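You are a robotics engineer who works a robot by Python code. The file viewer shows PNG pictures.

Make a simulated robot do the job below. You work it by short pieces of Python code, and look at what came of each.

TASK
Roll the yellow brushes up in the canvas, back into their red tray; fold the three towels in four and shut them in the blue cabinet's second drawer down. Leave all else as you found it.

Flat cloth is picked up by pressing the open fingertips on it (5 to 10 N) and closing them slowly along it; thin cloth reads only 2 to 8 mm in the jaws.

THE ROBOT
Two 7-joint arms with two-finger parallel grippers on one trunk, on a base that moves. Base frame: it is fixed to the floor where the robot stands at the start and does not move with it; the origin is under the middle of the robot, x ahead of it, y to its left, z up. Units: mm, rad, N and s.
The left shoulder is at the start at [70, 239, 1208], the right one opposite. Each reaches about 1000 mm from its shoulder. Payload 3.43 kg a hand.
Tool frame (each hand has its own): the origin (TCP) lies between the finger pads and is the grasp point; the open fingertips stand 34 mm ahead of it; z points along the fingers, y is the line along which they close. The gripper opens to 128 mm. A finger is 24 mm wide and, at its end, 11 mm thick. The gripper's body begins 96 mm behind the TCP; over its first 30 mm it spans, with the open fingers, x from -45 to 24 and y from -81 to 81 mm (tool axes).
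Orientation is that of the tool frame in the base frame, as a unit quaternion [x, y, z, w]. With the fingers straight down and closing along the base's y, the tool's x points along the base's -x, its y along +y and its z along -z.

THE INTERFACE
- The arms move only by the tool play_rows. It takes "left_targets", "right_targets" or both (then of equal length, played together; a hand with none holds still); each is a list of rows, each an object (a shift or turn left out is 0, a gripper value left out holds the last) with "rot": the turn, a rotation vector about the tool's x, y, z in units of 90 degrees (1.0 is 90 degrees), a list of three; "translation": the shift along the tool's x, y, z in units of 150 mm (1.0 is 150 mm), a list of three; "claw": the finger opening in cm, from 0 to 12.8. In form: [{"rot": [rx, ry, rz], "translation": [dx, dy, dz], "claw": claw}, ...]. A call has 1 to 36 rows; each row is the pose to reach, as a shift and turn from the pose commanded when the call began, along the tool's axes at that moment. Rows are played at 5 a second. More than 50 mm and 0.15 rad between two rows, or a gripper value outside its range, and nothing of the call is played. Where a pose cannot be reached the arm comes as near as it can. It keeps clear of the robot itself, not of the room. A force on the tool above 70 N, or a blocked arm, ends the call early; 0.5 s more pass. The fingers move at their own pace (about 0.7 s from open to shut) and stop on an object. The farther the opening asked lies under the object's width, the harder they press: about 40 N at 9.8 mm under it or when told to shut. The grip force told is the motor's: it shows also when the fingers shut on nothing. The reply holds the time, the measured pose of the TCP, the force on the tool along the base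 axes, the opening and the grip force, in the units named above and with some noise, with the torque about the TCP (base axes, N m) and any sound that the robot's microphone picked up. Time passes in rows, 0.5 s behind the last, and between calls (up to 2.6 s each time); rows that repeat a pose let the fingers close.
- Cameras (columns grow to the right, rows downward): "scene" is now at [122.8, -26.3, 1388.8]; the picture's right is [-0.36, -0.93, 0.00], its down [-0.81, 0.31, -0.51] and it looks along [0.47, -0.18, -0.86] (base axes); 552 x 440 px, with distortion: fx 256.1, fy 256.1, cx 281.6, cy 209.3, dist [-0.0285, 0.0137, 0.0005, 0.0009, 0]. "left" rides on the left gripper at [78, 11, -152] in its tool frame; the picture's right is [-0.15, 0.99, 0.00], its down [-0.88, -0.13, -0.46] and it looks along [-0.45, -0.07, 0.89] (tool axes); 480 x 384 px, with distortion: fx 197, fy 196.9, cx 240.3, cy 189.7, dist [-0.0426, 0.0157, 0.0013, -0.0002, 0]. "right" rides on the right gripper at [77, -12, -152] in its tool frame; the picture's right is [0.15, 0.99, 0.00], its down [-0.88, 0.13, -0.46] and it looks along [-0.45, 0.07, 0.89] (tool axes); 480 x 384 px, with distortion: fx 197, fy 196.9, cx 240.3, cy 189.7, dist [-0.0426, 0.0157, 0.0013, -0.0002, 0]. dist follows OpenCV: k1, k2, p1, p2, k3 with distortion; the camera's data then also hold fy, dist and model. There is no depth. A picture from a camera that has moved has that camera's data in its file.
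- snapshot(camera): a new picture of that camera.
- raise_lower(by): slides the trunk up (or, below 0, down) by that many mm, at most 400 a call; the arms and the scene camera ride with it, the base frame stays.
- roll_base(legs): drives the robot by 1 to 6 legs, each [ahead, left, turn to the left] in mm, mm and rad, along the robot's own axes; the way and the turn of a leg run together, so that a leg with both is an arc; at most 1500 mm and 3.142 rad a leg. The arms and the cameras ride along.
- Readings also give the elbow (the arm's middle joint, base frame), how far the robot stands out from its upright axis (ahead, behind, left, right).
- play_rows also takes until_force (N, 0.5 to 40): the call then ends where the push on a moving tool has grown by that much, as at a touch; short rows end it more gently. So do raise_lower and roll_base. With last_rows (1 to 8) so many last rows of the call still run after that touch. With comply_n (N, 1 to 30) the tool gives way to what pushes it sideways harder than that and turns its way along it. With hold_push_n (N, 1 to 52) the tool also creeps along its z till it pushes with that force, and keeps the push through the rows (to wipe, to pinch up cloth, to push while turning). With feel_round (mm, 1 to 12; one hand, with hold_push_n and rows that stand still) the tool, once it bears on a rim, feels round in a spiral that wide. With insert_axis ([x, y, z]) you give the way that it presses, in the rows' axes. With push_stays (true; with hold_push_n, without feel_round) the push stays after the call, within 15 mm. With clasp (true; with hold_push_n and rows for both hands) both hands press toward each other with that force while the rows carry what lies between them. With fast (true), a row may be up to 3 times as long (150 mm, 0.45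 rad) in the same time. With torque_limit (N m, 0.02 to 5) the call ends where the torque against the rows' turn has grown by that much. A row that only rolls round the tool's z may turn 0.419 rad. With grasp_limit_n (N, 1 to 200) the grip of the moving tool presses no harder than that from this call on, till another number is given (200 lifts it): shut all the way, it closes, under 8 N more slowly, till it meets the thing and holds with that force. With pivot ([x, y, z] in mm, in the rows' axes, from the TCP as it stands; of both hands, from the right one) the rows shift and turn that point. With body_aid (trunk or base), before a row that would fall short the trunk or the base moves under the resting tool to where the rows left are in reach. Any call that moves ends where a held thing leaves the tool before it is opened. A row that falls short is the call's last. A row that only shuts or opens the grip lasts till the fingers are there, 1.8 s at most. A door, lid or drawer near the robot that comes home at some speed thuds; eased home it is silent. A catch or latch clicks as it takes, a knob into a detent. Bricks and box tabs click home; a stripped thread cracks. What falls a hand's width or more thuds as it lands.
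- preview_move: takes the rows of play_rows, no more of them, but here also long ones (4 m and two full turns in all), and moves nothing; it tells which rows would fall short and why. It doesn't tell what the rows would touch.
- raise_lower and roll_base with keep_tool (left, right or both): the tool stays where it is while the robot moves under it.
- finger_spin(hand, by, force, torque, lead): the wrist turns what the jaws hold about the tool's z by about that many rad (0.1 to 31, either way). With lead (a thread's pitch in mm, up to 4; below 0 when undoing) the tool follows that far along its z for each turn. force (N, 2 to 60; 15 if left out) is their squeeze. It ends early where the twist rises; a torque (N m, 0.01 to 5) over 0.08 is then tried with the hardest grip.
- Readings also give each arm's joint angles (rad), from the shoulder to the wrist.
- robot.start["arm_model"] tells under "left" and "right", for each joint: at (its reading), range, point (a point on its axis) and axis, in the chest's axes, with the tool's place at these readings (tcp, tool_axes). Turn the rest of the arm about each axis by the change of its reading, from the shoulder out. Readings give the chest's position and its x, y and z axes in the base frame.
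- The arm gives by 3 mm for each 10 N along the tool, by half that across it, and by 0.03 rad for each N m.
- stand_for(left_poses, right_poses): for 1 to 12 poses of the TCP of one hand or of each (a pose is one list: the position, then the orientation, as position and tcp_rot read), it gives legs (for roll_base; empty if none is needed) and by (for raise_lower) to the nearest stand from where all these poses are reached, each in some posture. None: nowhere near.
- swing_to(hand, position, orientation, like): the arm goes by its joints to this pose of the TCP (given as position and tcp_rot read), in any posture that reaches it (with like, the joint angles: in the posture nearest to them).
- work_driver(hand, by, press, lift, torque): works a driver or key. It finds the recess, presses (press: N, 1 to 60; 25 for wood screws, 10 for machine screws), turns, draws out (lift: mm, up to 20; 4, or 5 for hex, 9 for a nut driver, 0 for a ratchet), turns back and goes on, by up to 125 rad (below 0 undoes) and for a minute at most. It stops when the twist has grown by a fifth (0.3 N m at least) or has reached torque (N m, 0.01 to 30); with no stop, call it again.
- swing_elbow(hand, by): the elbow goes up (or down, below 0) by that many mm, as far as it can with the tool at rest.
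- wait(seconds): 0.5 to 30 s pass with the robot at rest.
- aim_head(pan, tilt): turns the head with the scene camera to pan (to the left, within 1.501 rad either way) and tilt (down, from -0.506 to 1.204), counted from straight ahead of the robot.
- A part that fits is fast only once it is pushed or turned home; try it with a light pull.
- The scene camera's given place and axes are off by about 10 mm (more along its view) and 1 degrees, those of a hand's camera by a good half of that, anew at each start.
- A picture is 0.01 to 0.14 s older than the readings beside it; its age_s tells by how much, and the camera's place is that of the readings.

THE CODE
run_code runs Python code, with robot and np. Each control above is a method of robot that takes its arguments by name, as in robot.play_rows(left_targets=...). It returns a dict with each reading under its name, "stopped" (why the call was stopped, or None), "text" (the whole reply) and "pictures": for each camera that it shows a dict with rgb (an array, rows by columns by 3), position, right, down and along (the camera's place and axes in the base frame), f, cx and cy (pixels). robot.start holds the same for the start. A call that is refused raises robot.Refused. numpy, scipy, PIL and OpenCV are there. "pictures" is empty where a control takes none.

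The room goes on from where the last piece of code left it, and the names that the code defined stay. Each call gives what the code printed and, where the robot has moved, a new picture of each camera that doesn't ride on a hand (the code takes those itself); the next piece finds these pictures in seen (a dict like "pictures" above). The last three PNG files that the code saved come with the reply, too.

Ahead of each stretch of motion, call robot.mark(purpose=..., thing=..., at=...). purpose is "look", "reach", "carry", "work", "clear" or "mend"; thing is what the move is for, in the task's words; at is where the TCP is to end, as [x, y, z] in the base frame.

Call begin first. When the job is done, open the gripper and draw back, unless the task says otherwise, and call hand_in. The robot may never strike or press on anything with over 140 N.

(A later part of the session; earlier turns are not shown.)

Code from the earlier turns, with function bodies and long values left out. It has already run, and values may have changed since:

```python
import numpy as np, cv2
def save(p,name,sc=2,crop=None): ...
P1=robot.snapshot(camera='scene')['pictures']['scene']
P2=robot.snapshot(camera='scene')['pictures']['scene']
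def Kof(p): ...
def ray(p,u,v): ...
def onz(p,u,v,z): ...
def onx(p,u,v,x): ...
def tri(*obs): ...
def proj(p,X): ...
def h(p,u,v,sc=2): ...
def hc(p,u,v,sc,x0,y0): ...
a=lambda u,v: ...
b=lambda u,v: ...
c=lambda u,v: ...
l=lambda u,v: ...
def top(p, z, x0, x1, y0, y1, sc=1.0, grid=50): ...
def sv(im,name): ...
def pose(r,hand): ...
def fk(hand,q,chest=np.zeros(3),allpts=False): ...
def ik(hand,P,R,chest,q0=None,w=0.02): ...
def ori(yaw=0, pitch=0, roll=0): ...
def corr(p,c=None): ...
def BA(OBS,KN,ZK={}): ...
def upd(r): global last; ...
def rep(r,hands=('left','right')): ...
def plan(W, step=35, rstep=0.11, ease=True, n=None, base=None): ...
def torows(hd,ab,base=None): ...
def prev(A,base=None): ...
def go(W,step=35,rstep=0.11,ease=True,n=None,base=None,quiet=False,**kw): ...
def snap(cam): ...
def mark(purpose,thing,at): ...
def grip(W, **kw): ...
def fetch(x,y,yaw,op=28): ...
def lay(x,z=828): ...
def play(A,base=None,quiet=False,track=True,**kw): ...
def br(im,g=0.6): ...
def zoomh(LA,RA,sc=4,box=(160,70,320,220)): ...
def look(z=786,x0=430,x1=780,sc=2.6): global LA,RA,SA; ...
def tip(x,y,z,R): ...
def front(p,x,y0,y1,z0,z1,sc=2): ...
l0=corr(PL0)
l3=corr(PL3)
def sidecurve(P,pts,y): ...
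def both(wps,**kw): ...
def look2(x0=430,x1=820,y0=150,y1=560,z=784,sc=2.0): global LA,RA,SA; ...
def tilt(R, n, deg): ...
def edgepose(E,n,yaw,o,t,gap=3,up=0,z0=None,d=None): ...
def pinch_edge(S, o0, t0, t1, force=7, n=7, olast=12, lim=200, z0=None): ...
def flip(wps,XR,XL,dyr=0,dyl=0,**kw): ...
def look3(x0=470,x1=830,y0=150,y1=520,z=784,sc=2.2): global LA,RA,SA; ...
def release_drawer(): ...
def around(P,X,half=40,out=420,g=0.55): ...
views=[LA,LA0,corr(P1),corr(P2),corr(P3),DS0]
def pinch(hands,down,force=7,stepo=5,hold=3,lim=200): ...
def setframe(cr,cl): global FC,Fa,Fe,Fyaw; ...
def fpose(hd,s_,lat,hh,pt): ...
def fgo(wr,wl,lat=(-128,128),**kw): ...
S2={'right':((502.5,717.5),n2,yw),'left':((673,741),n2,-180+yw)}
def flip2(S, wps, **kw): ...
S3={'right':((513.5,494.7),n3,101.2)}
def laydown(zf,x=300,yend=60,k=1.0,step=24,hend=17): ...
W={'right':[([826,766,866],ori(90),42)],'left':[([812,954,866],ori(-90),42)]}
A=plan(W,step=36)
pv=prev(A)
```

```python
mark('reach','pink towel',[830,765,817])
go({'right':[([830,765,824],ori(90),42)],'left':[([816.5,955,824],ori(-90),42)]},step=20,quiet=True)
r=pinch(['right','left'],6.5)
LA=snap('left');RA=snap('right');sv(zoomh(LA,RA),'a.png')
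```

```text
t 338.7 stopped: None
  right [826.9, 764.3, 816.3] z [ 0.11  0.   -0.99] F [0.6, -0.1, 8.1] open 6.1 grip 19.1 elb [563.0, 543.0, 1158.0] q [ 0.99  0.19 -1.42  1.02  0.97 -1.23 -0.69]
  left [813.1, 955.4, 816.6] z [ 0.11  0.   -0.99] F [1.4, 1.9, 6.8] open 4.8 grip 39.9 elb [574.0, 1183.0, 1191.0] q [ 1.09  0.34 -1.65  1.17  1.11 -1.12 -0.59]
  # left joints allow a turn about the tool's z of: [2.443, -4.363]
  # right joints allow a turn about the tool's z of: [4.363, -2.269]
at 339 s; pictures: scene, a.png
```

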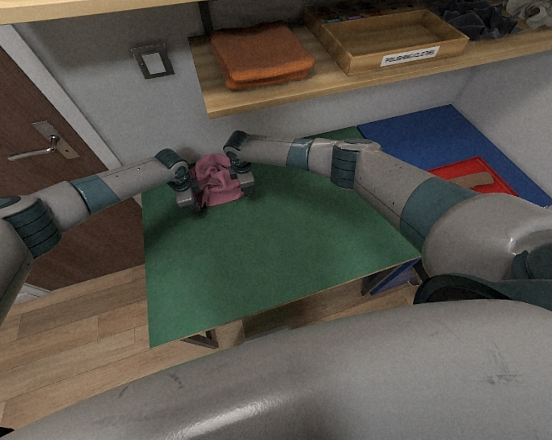

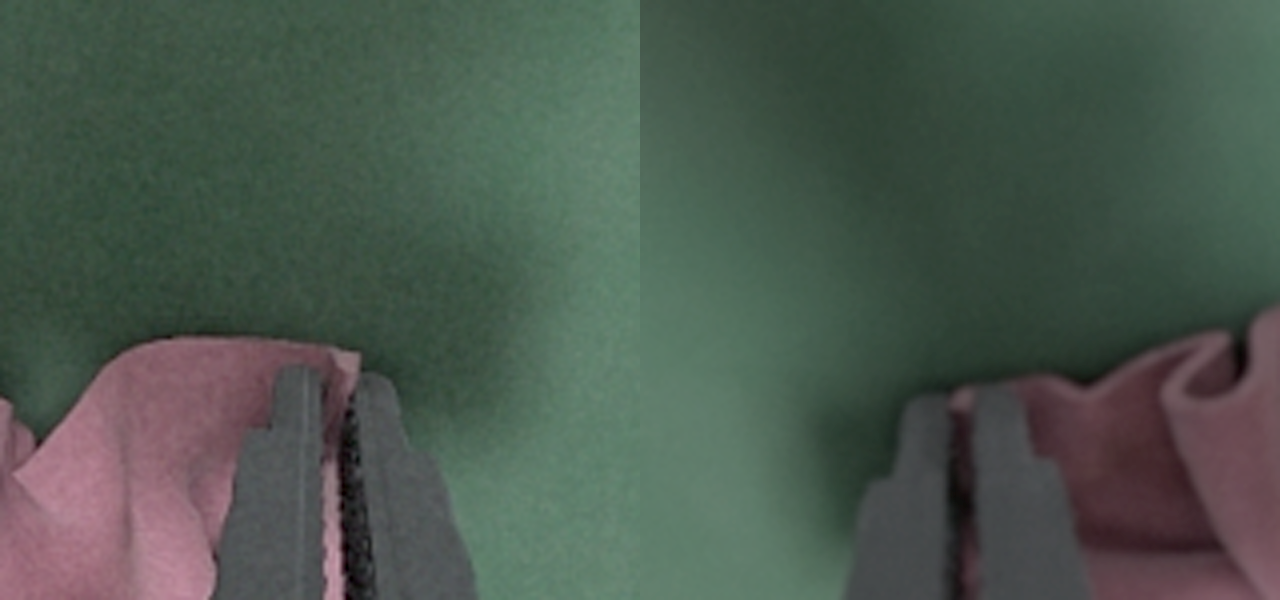

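```python
yc=855
W={'right':[([778,760,835],ori(90),0),([690,yc-108,860],ori(90)),([595,yc-115,965],ori(90)),([545,yc-118,1130],ori(90))],
   'left':[([770,958,835],ori(-90),0),([690,yc+110,860],ori(-90)),([595,yc+115,965],ori(-90)),([545,yc+118,1130],ori(-90))]}
A=plan(W,step=28);pv=prev(A)
if 'every row' in pv['text']:
    mark('work','pink towel',[545,yc-118,1130]);play(A)
    look2(520,900,660,1060,sc=2)
```

```text
20 rows: every row is in reach
t 343.1 stopped: None
  right [545.2, 736.8, 1127.2] z [-0. -0. -1.] F [0.5, -0.1, -0.4] open 4.1 grip 40.1 elb [581.0, 406.0, 1310.0] q [ 1.35  0.52 -1.4   2.35  1.48 -1.75  0.22]
  left [545.7, 974.2, 1126.7] z [ 0. -0. -1.] F [0.5, 0.3, -0.3] open 4.1 grip 39.8 elb [563.0, 1310.0, 1336.0] q [ 1.42  0.67 -1.47  2.4   1.49 -1.67  0.16]
  # left joints allow a turn about the tool's z of: [3.142, -2.793]
  # right joints allow a turn about the tool's z of: [2.793, -3.142]
at 344 s; pictures: scene, b.png, a.png, c.png
```

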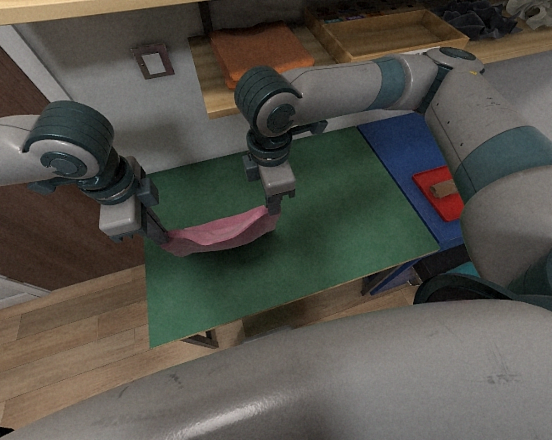

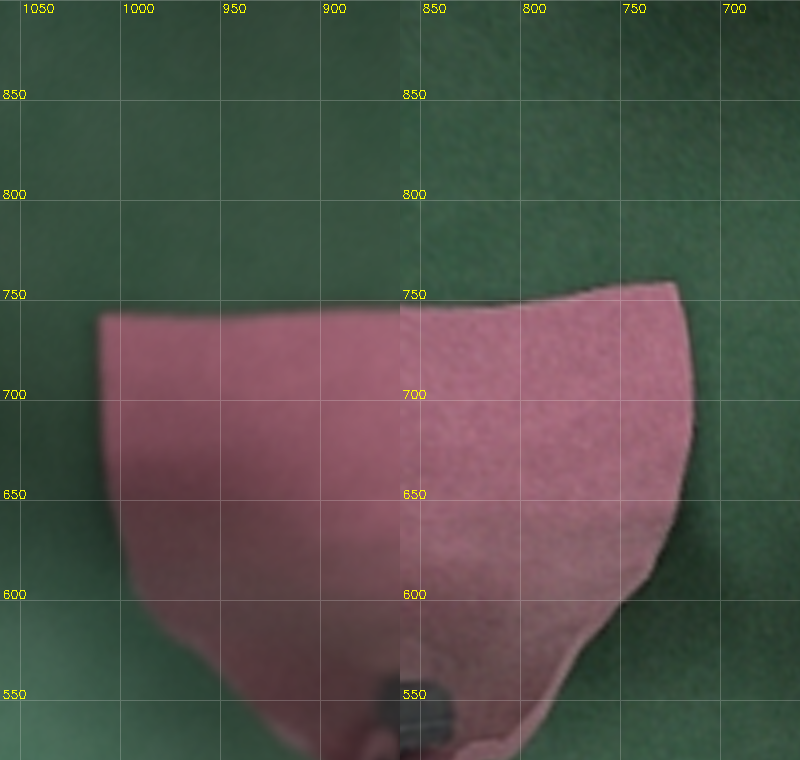

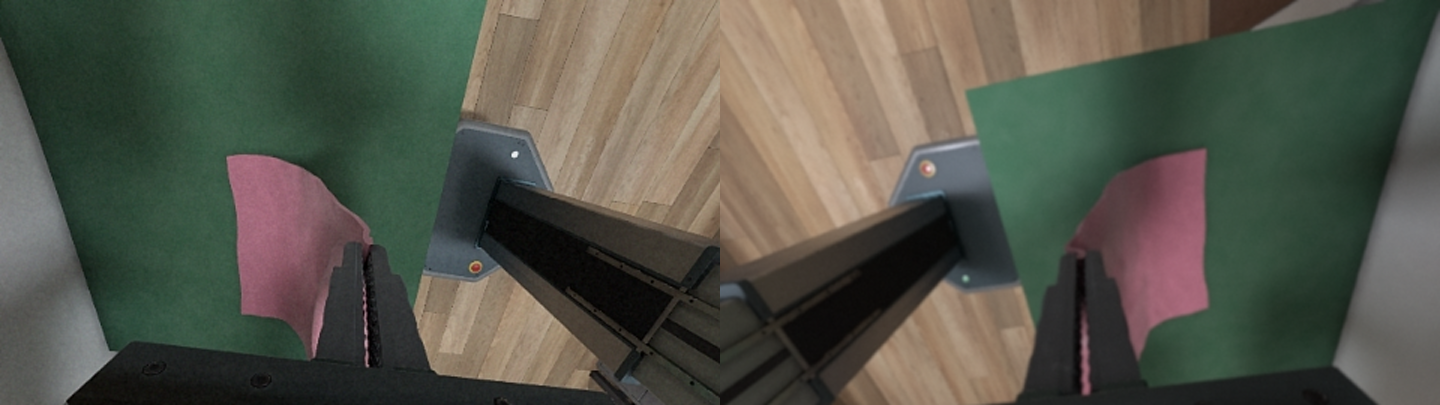

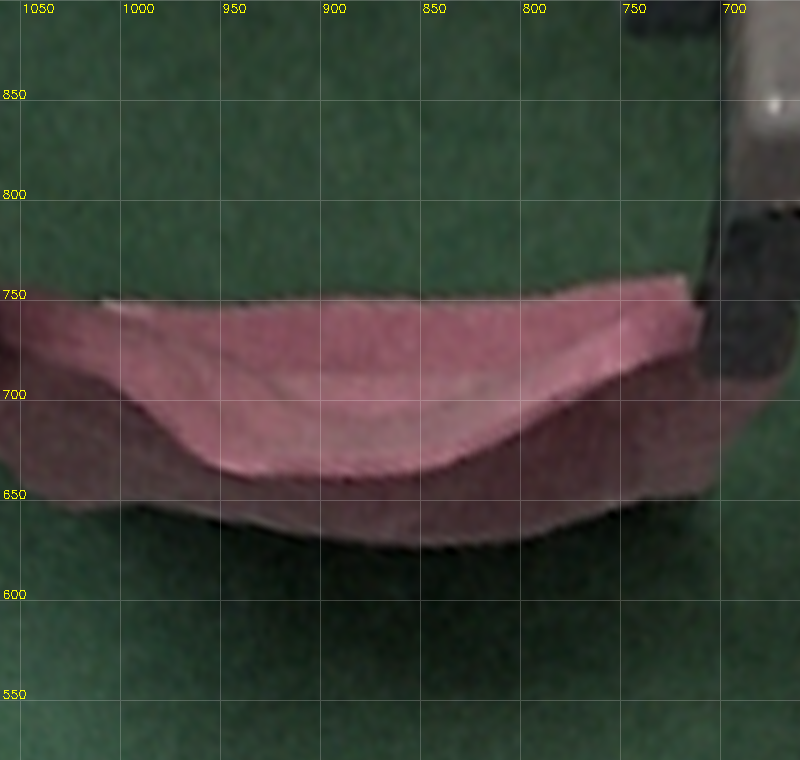

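```python
setframe((753,718),(742,1010))
mark('work','pink towel',fpose('right',-238,-127,215,0)[0])
w=[(-222,268,0),(-238,215,0)]
fgo(w,w,lat=(-127,125),step=18)
look2(480,860,660,1060,sc=2)
```

```text
frame [747.5 864. ] 2.1573825092978924 292.2071183253413
8 rows: every row is in reach
t 346.7 stopped: None
  right [514.4, 728.3, 1028.6] z [ 0. -0. -1.] F [0.2, 0.7, 0.3] open 4.1 grip 39.5 elb [553.0, 394.0, 1240.0] q [ 1.17  0.56 -1.55  2.38  1.2  -1.69  0.18]
  left [504.4, 980.6, 1028.1] z [-0.  0. -1.] F [0.5, -0.1, 0.2] open 4.1 grip 39.9 elb [540.0, 1316.0, 1262.0] q [ 1.21  0.68 -1.61  2.46  1.18 -1.62  0.24]
  # left joints allow a turn about the tool's z of: [3.665, -2.967]
  # right joints allow a turn about the tool's z of: [2.967, -3.316]
at 347 s; pictures: scene, b.png, a.png, c.png
```

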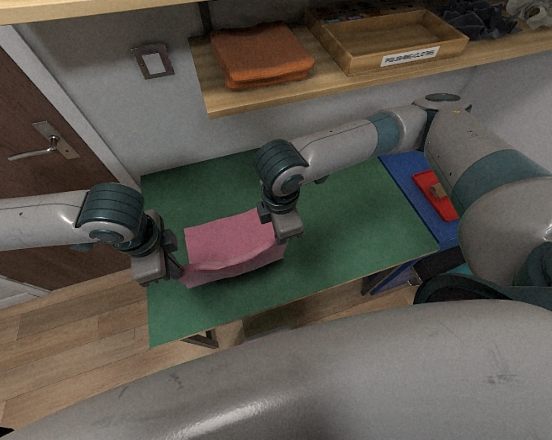

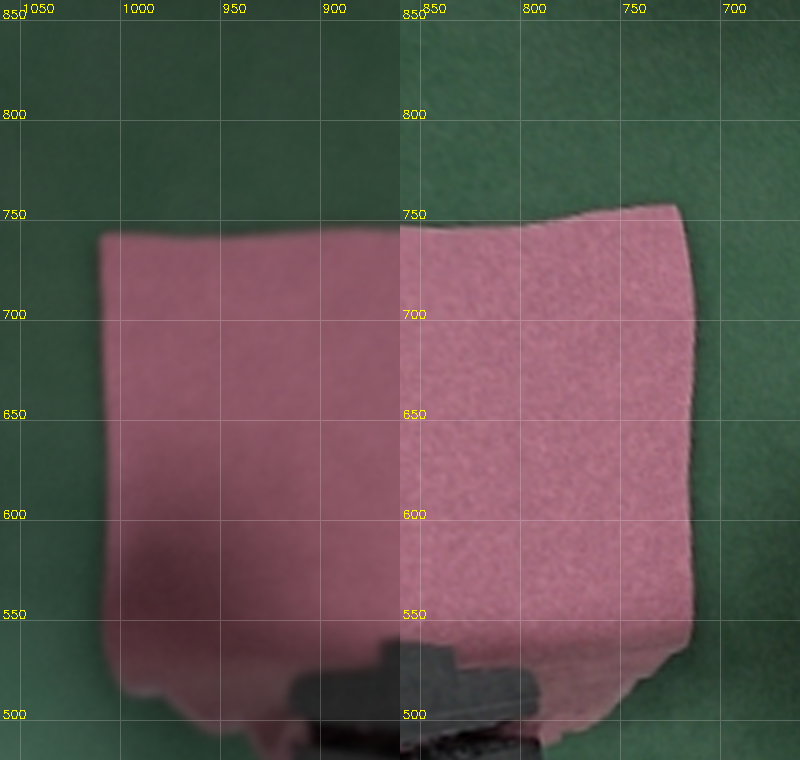

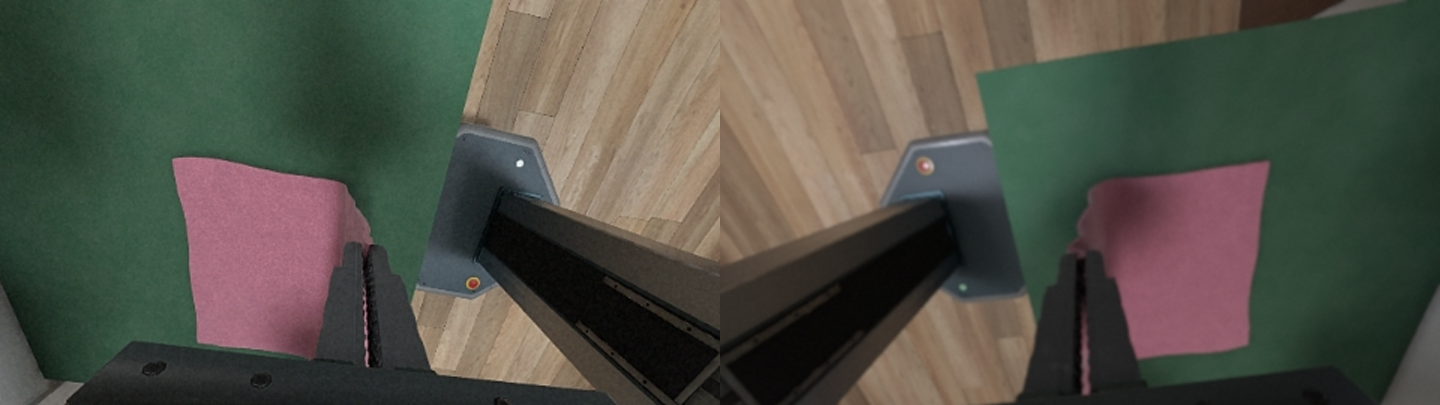

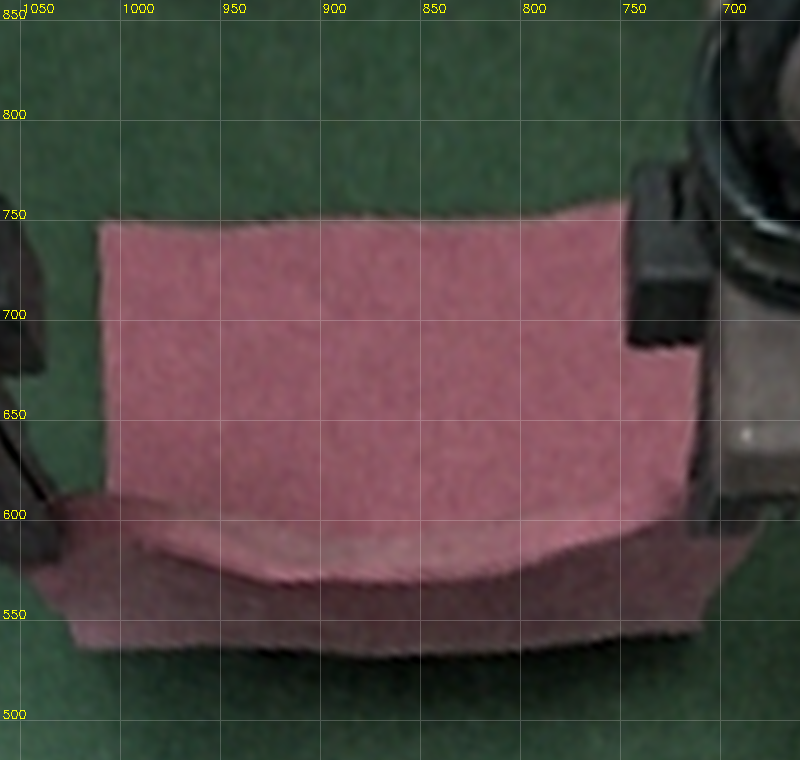

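```python
mark('work','pink towel',fpose('right',-48,-129,24,0)[0])
w=[(-205,203,2),(-148,170,7),(-96,120,8),(-60,62,4),(-48,24,0)]
fgo(w,w,lat=(-129,127),step=22)
look2(480,860,660,1060,sc=2)
```

```text
16 rows: every row is in reach
t 350.7 stopped: None
  right [703.3, 733.8, 837.7] z [ 0.  0. -1.] F [0.3, 0.6, 0.9] open 4.1 grip 40.1 elb [550.0, 448.0, 1181.0] q [ 1.04  0.42 -1.62  1.53  1.08 -1.3  -0.42]
  left [693.7, 989.1, 837.1] z [-0.  0. -1.] F [0.2, 0.1, 0.5] open 4.1 grip 40.1 elb [544.0, 1266.0, 1201.0] q [ 1.07  0.55 -1.69  1.61  1.1  -1.24 -0.35]
  # left joints allow a turn about the tool's z of: [2.793, -4.363]
  # right joints allow a turn about the tool's z of: [4.363, -2.618]
at 352 s; pictures: scene, b.png, a.png, c.png
```

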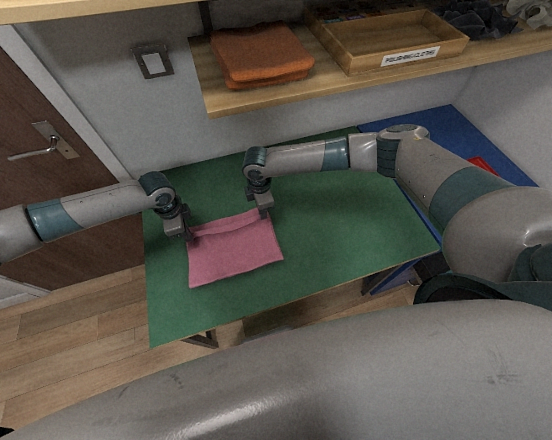

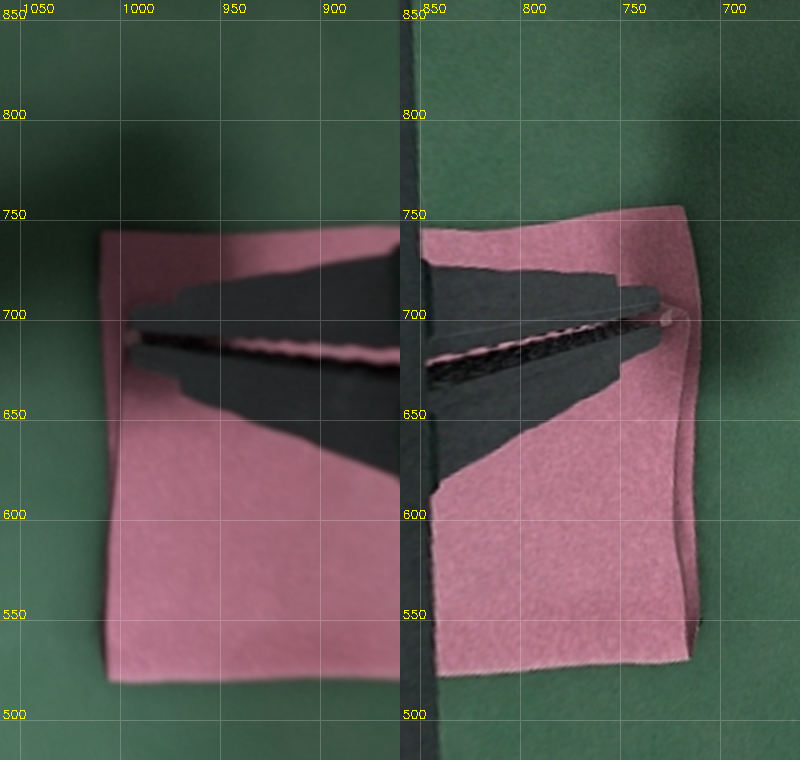

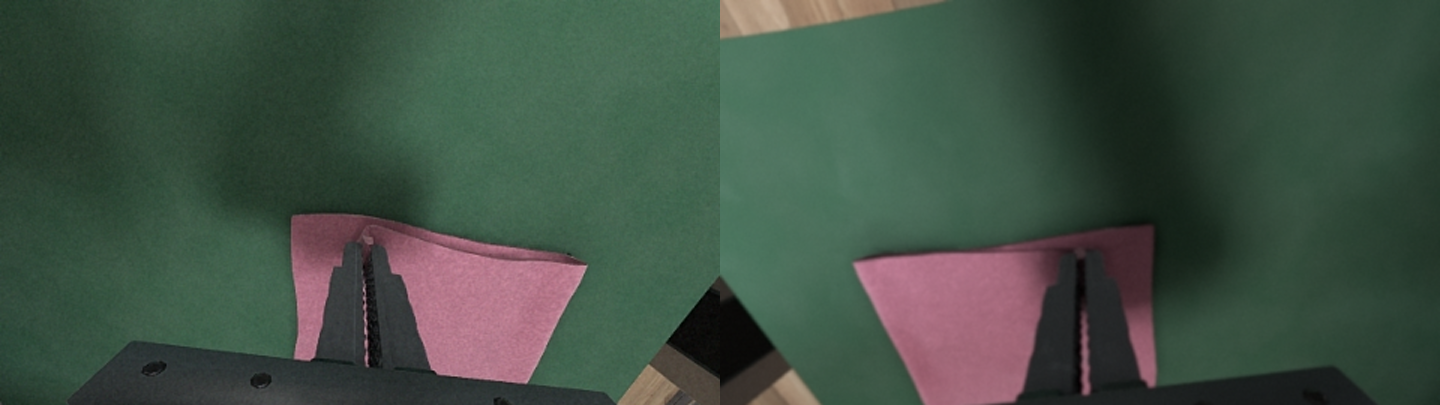

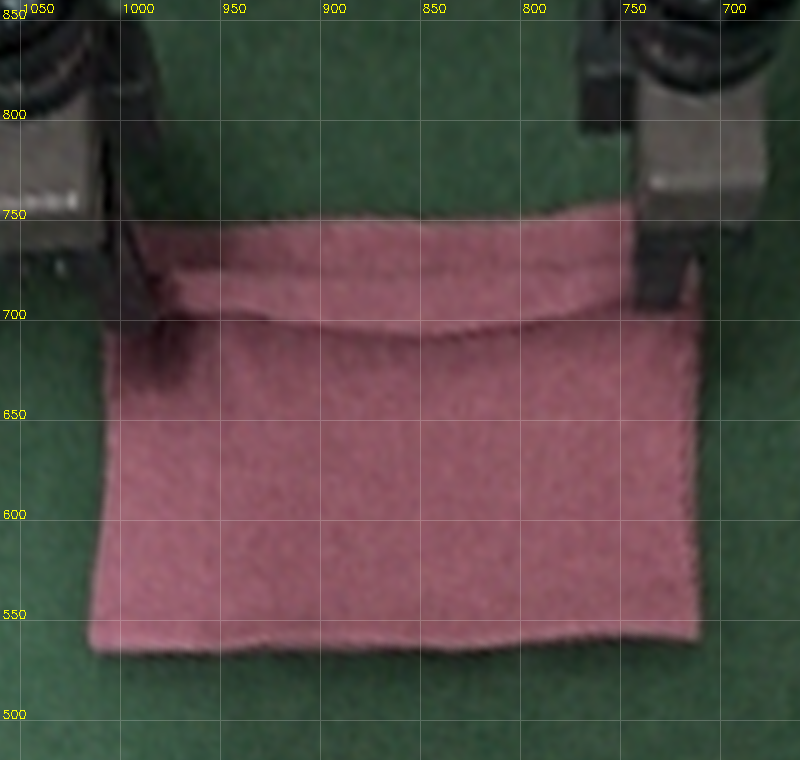

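```python
w=[(-43,14,0)]
fgo(w,w,lat=(-129,128),step=12)
mark('clear','pink towel',fpose('right',-40,-129,58,0)[0])
grip({'right':(42,(0,0,2)),'left':(42,(0,0,2))},quiet=True)
w=[(-38,58,0)]
fgo(w,w,lat=(-129,128),step=18)
look2(480,860,660,1060,sc=2)
```

```text
3 rows: every row is in reach
t 353.2 stopped: None
  right [708.8, 734.2, 828.7] z [ 0.  0. -1.] F [-0.5, 0.0, 3.6] open 4.1 grip 39.8 elb [550.0, 453.0, 1177.0] q [ 1.03  0.41 -1.62  1.49  1.08 -1.28 -0.45]
  left [699.6, 989.8, 827.5] z [-0.01  0.   -1.  ] F [-0.9, 0.4, 1.9] open 4.1 grip 39.8 elb [544.0, 1261.0, 1196.0] q [ 1.06  0.53 -1.69  1.57  1.11 -1.22 -0.38]
  # left joints allow a turn about the tool's z of: [2.793, -4.363]
  # right joints allow a turn about the tool's z of: [4.363, -2.618]
4 rows: every row is in reach
t 355.4 stopped: None
  right [714.1, 733.9, 871.4] z [ 0.  0. -1.] F [0.4, 0.3, 0.6] open 42.2 grip 0.1 elb [558.0, 444.0, 1197.0] q [ 1.08  0.43 -1.59  1.56  1.11 -1.35 -0.43]
  left [704.4, 990.8, 871.7] z [ 0.  0. -1.] F [-0.1, 0.1, 0.0] open 42.2 grip 0.1 elb [548.0, 1274.0, 1218.0] q [ 1.11  0.56 -1.66  1.65  1.14 -1.28 -0.36]
  # left joints allow a turn about the tool's z of: [2.793, -4.363]
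  # right joints allow a turn about the tool's z of: [4.363, -2.618]
at 355 s; pictures: scene, b.png, a.png, c.png
```

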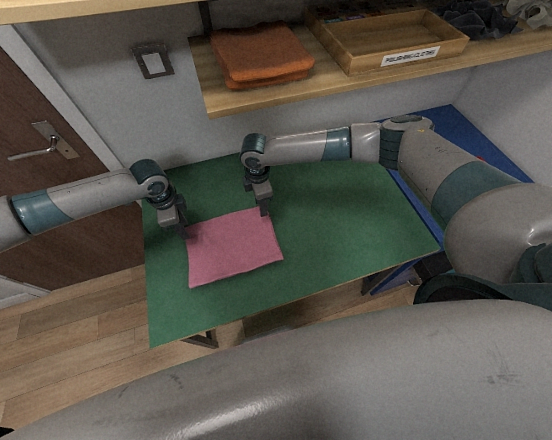

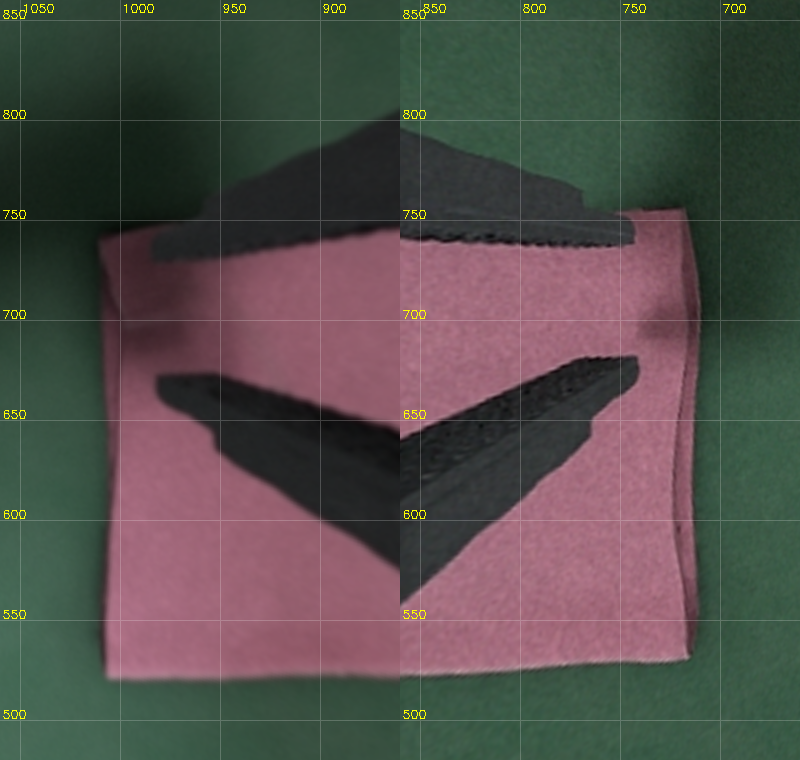

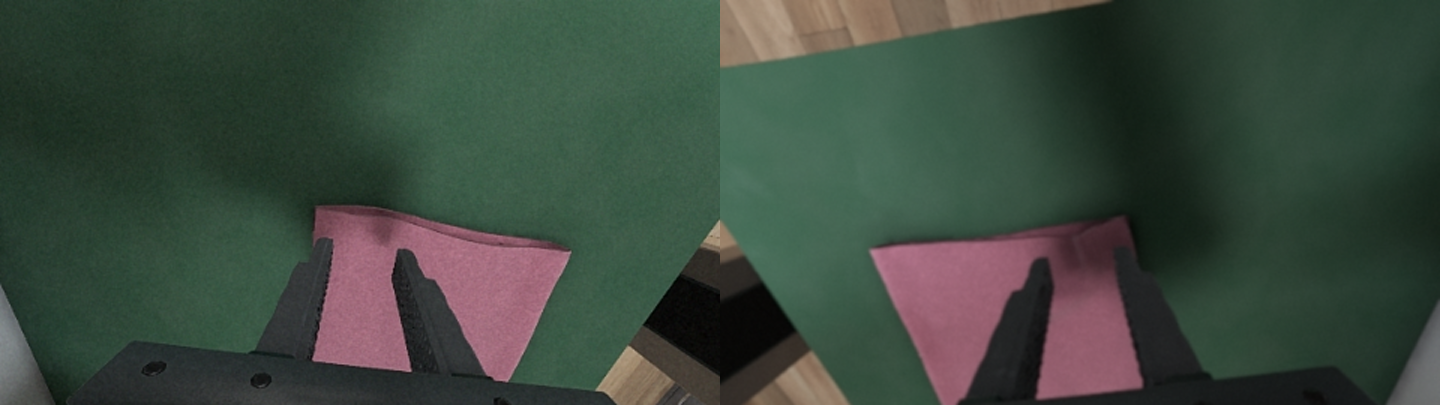

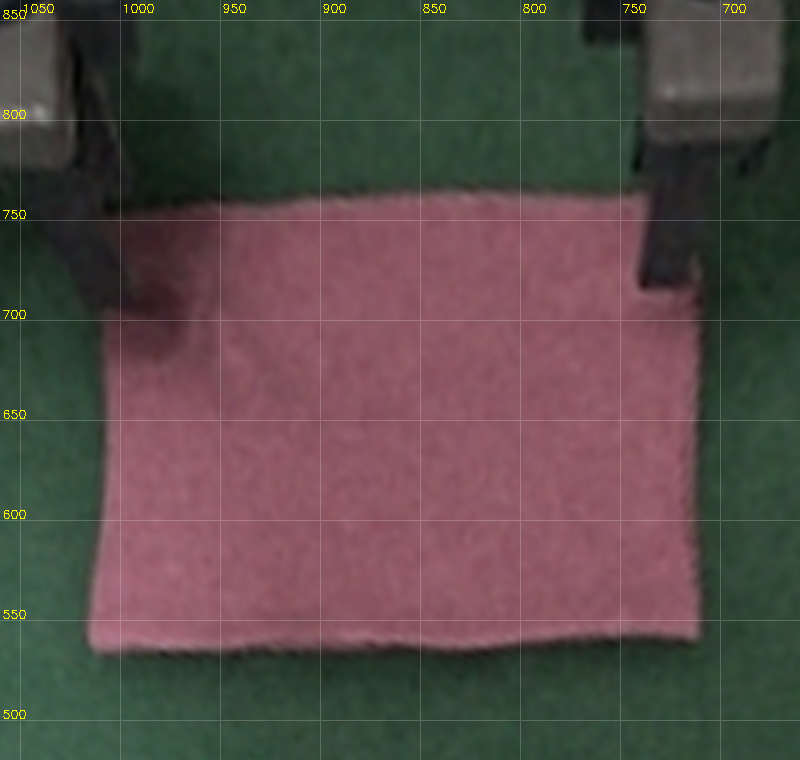

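```python
print(S2,S3)
nn=np.array([0.04,-1]);nn/=np.linalg.norm(nn)
S2={'right':((548,1007),nn,2),'left':((720,1008.5),nn,-178)}
W={}
for hd in S2:
    p,R=edgepose(*S2[hd],46,7,up=12)
    W[hd]=[(p+[0,0,26],R,46),(p,R,46)]
# right hand passes on the near side of the left
W['right']=[(np.array([600,830,872.]),ori(45),44)]+W['right']
W['left']=[(np.array([712,990,872.]),ori(-135),44)]+W['left']
A=plan(W,step=36,rstep=0.13);pv=prev(A)
if 'every row' in pv['text']:
    mark('reach','pink towel',W['right'][-1][0]);play(A)
    LA=snap('left');RA=snap('right');sv(zoomh(LA,RA),'a.png')
    sv(np.hstack([top(RA,786,490,610,940,1060,4,grid=10),top(LA,786,660,780,940,1060,4,grid=10)]),'b.png')
```

```text
{'right': ((502.5, 717.5), array([ 0.15, -0.99]), 8.5), 'left': ((673, 741), array([ 0.15, -0.99]), -171.5)} {'right': ((513.5, 494.7), array([0.98, 0.2 ]), 101.2)}
16 rows: every row is in reach
t 359.7 stopped: None
  right [548.0, 991.4, 830.7] z [ 0.   -0.12 -0.99] F [-0.3, 0.0, 1.5] open 45.2 grip 0.0 elb [489.0, 685.0, 1080.0] q [ 0.74 -0.14 -1.48  1.4   0.71 -1.72  1.43]
  left [720.8, 993.1, 829.5] z [ 0.   -0.12 -0.99] F [0.1, 0.0, 0.3] open 45.2 grip 0.1 elb [555.0, 1270.0, 1229.0] q [ 1.16  0.55 -1.82  1.51  1.27 -0.99 -2.03]
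  # left joints allow a turn about the tool's z of: [0.873, -5.585]
  # right joints allow a turn about the tool's z of: [1.222, -4.712]
at 360 s; pictures: scene, a.png, b.png
```

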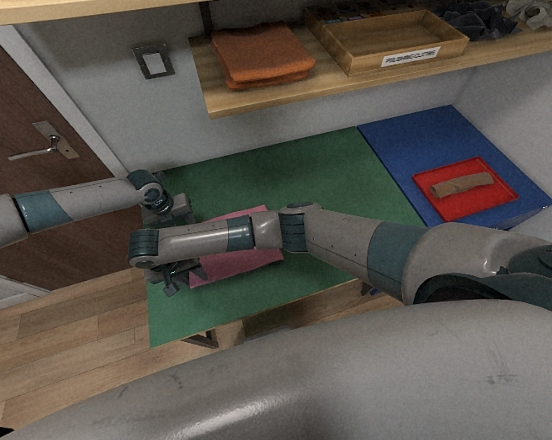

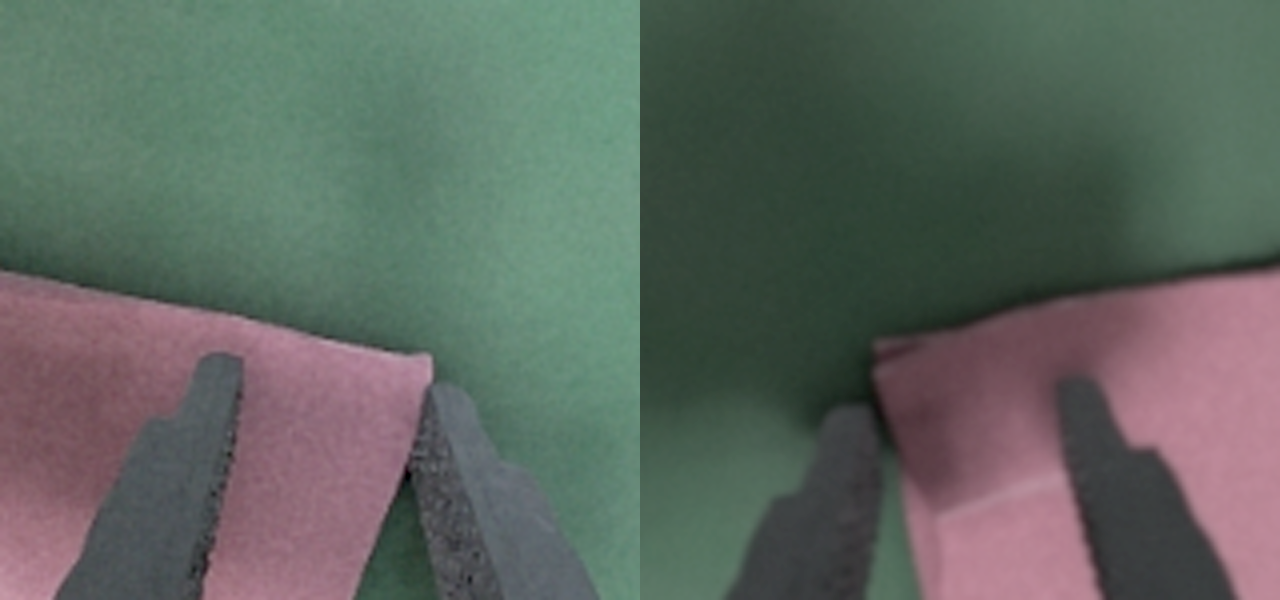

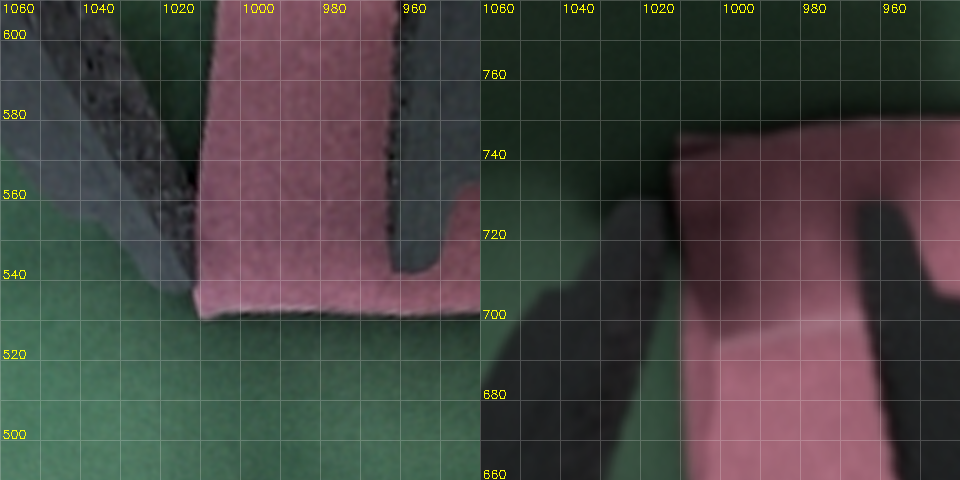

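```python
S2={'right':((553,1011),nn,2),'left':((722,1010.5),nn,-178)}
mark('reach','pink towel',edgepose(*S2['right'],46,7)[0])
r=pinch_edge(S2,46,7,14)
LA=snap('left');RA=snap('right');sv(zoomh(LA,RA),'d.png')
if min(r['left_opening'],r['right_opening'])>6.5:
    mark('work','pink towel',[561,803,858])
    flip2(S2,[(33,36,12),(69,74,9),(116,86,6),(171,70,3),(208,44,0)],step=18)
    look3(490,800,670,920,sc=2.4)
```

```text
t 362.9 stopped: None
  right [552.8, 997.7, 818.4] z [ 0.01 -0.25 -0.97] F [0.6, -1.8, 7.5] open 9.9 grip 39.9 elb [484.0, 725.0, 1090.0] q [ 0.75 -0.24 -1.52  1.22  0.69 -1.77  1.41]
  left [722.8, 995.5, 819.2] z [ 0.01 -0.25 -0.97] F [-0.3, -1.4, 8.8] open 8.8 grip 38.8 elb [538.0, 1288.0, 1215.0] q [ 1.1   0.6  -1.77  1.48  1.34 -0.88 -2.17]
  # left joints allow a turn about the tool's z of: [0.873, -5.411]
  # right joints allow a turn about the tool's z of: [0.524, -4.538]
17 rows: every row is in reach
t 367.3 stopped: None
  right [561.0, 800.6, 854.8] z [-0.  0. -1.] F [0.9, 0.6, 0.1] open 8.2 grip 36.0 elb [512.0, 466.0, 1119.0] q [ 0.85  0.38 -1.55  1.9   0.86 -1.55  1.48]
  left [730.2, 802.7, 854.2] z [-0.  0. -1.] F [-0.4, 0.6, 0.5] open 7.5 grip 33.8 elb [604.0, 1090.0, 1224.0] q [ 1.2   0.12 -1.82  1.28  1.27 -1.2  -1.83]
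  # left joints allow a turn about the tool's z of: [1.047, -5.585]
  # right joints allow a turn about the tool's z of: [2.269, -5.061]
at 367 s; pictures: scene, d.png, b.png, a.png
```

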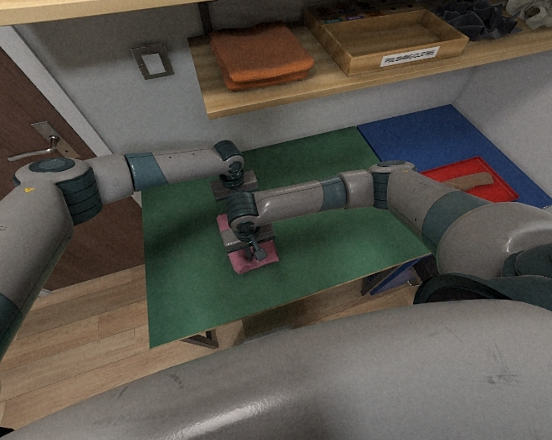

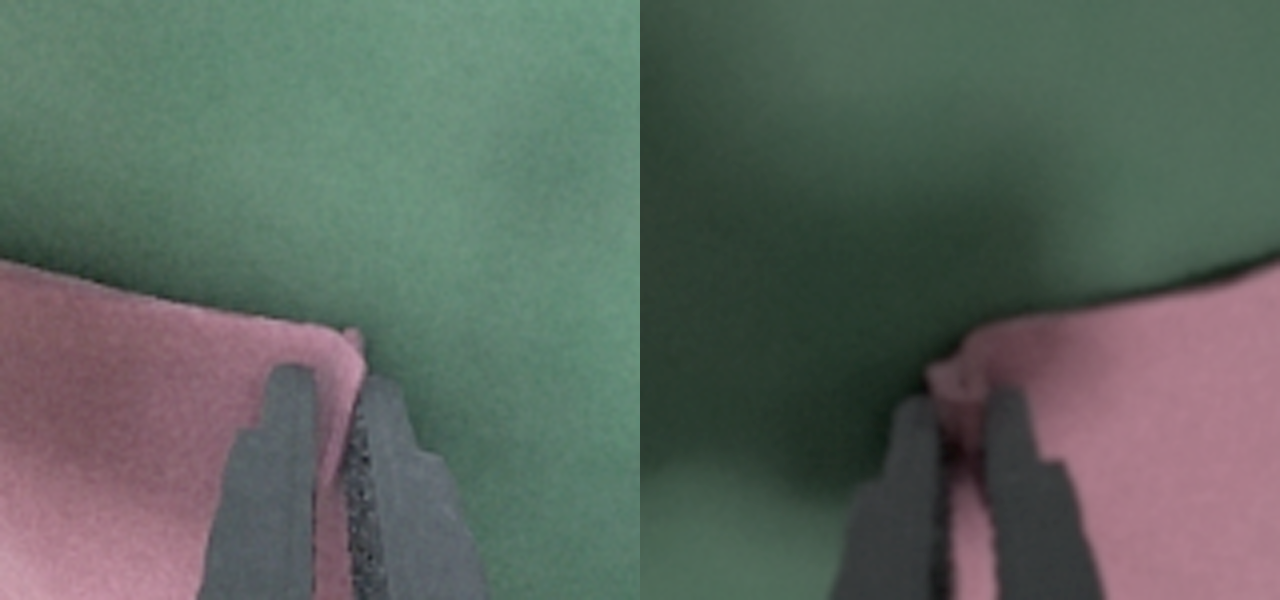

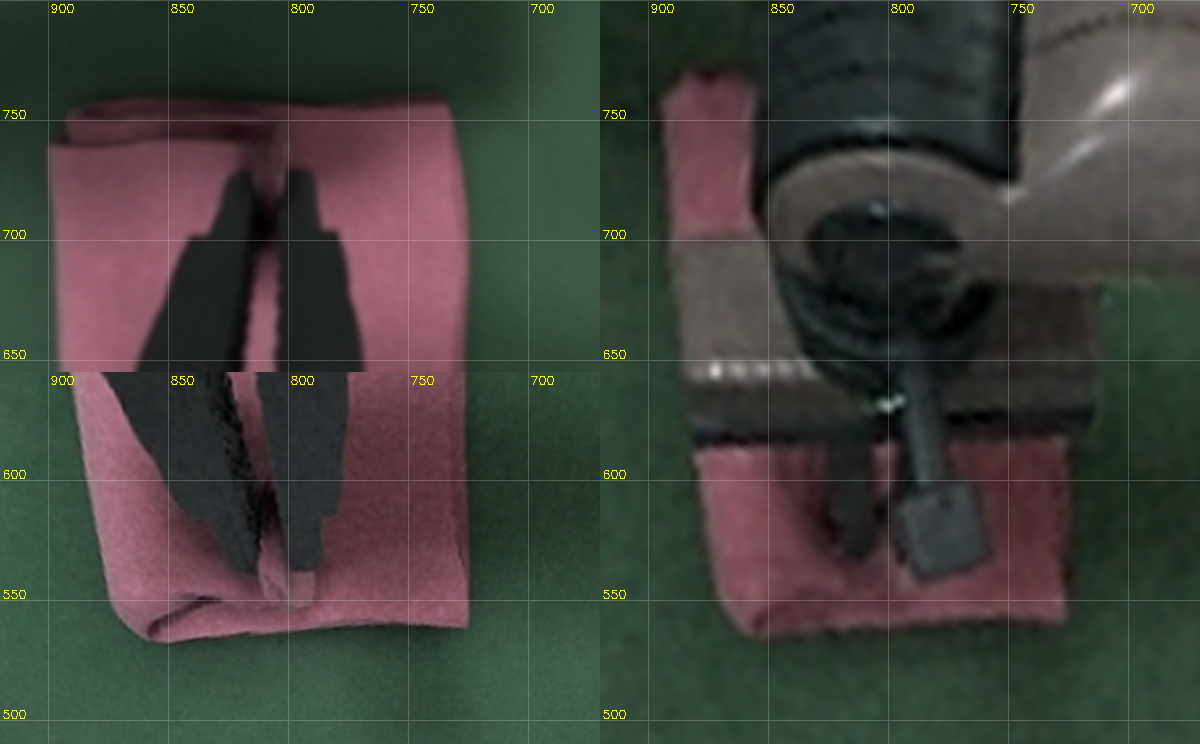

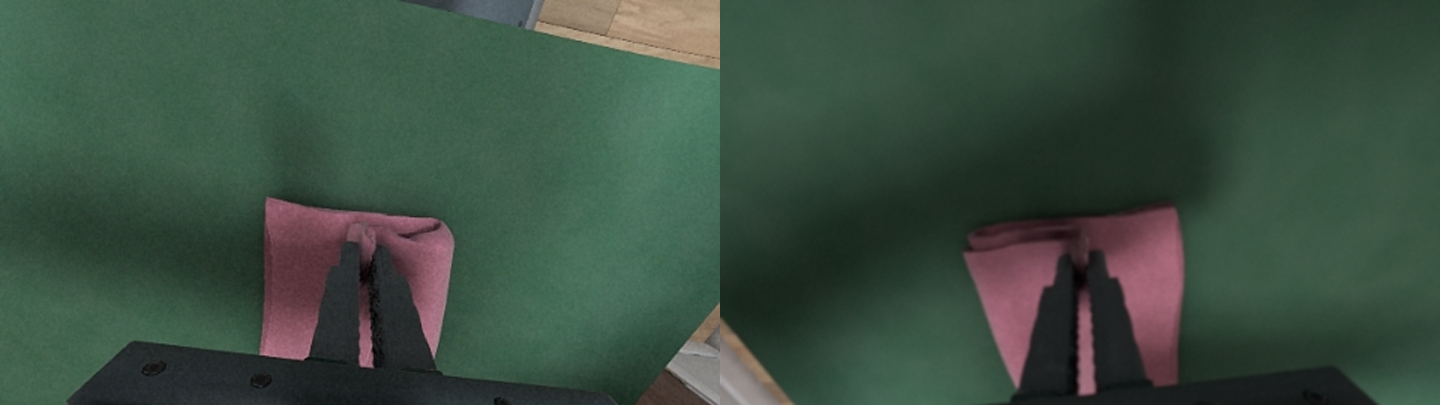

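```python
flip2(S2,[((233,233),32,0),((248,246),24,0)],step=12)
mark('clear','pink towel',[563,758,882])
grip({'right':(48,(0,0,3)),'left':(48,(0,0,3))},quiet=True)
flip2(S2,[((254,252),68,0)],step=18)
look3(490,800,670,920,sc=2.4)
```

```text
6 rows: every row is in reach
t 369.0 stopped: None
  right [562.2, 764.1, 837.0] z [-0.    0.01 -1.  ] F [1.1, 3.0, 4.6] open 8.5 grip 36.2 elb [496.0, 433.0, 1119.0] q [ 0.83  0.46 -1.55  1.91  0.84 -1.49  1.42]
  left [731.7, 765.8, 834.7] z [-0.    0.01 -1.  ] F [-0.4, 1.0, 0.7] open 7.5 grip 33.9 elb [597.0, 1046.0, 1209.0] q [ 1.16  0.02 -1.81  1.13  1.27 -1.19 -1.87]
  # left joints allow a turn about the tool's z of: [1.047, -5.411]
  # right joints allow a turn about the tool's z of: [2.618, -5.061]
4 rows: every row is in reach
t 371.1 stopped: None
  right [563.2, 756.1, 880.7] z [-0.01  0.   -1.  ] F [0.0, -0.2, 0.3] open 48.6 grip 0.0 elb [509.0, 422.0, 1140.0] q [ 0.89  0.48 -1.52  2.    0.91 -1.57  1.46]
  left [732.5, 759.1, 880.5] z [-0.    0.01 -1.  ] F [0.5, 0.3, 0.1] open 47.6 grip 0.1 elb [609.0, 1053.0, 1237.0] q [ 1.23  0.03 -1.8   1.23  1.31 -1.24 -1.82]
  # left joints allow a turn about the tool's z of: [1.047, -5.411]
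  # right joints allow a turn about the tool's z of: [2.094, -5.061]
at 371 s; pictures: scene, b.png, a.png
```

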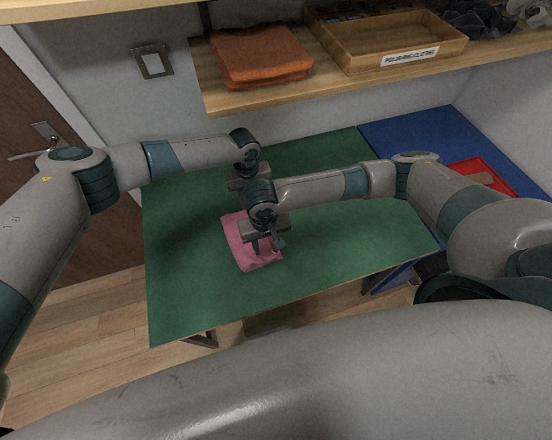

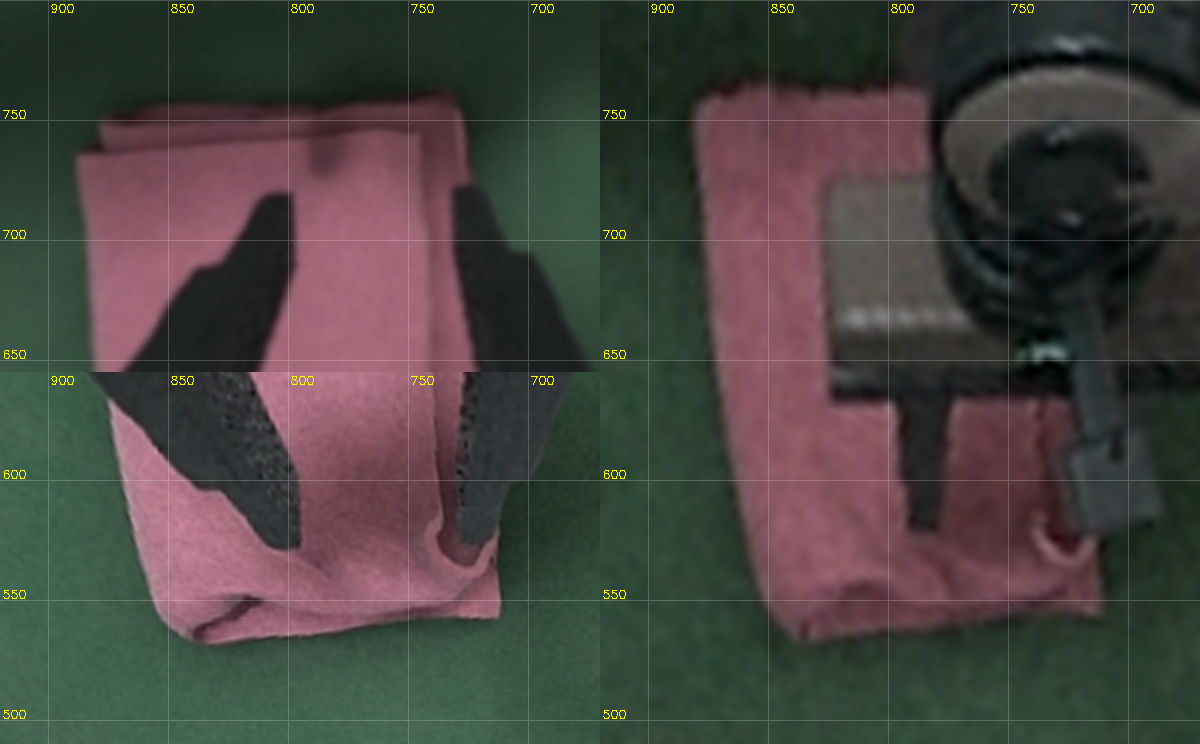

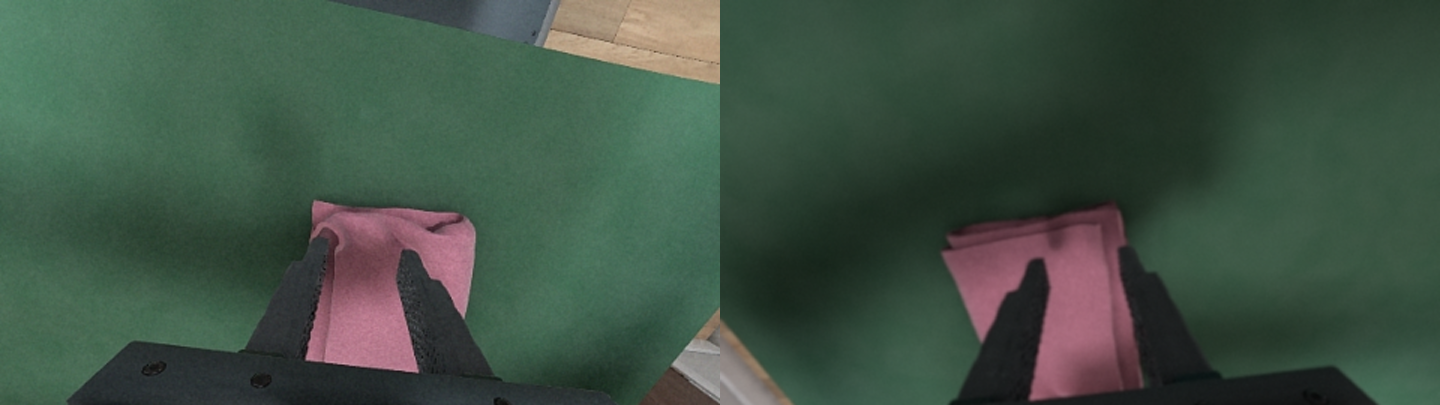

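```python
RA=snap('right');SA=snap('scene');LA=snap('left')
sv(np.hstack([br(cv2.resize(RA['rgb'][120:230,190:330],None,fx=6,fy=6,interpolation=cv2.INTER_CUBIC),0.8),around(SA,[560,770,795],100,660,0.8)]),'a.png')
```

```text
at 371 s; pictures: a.png
```

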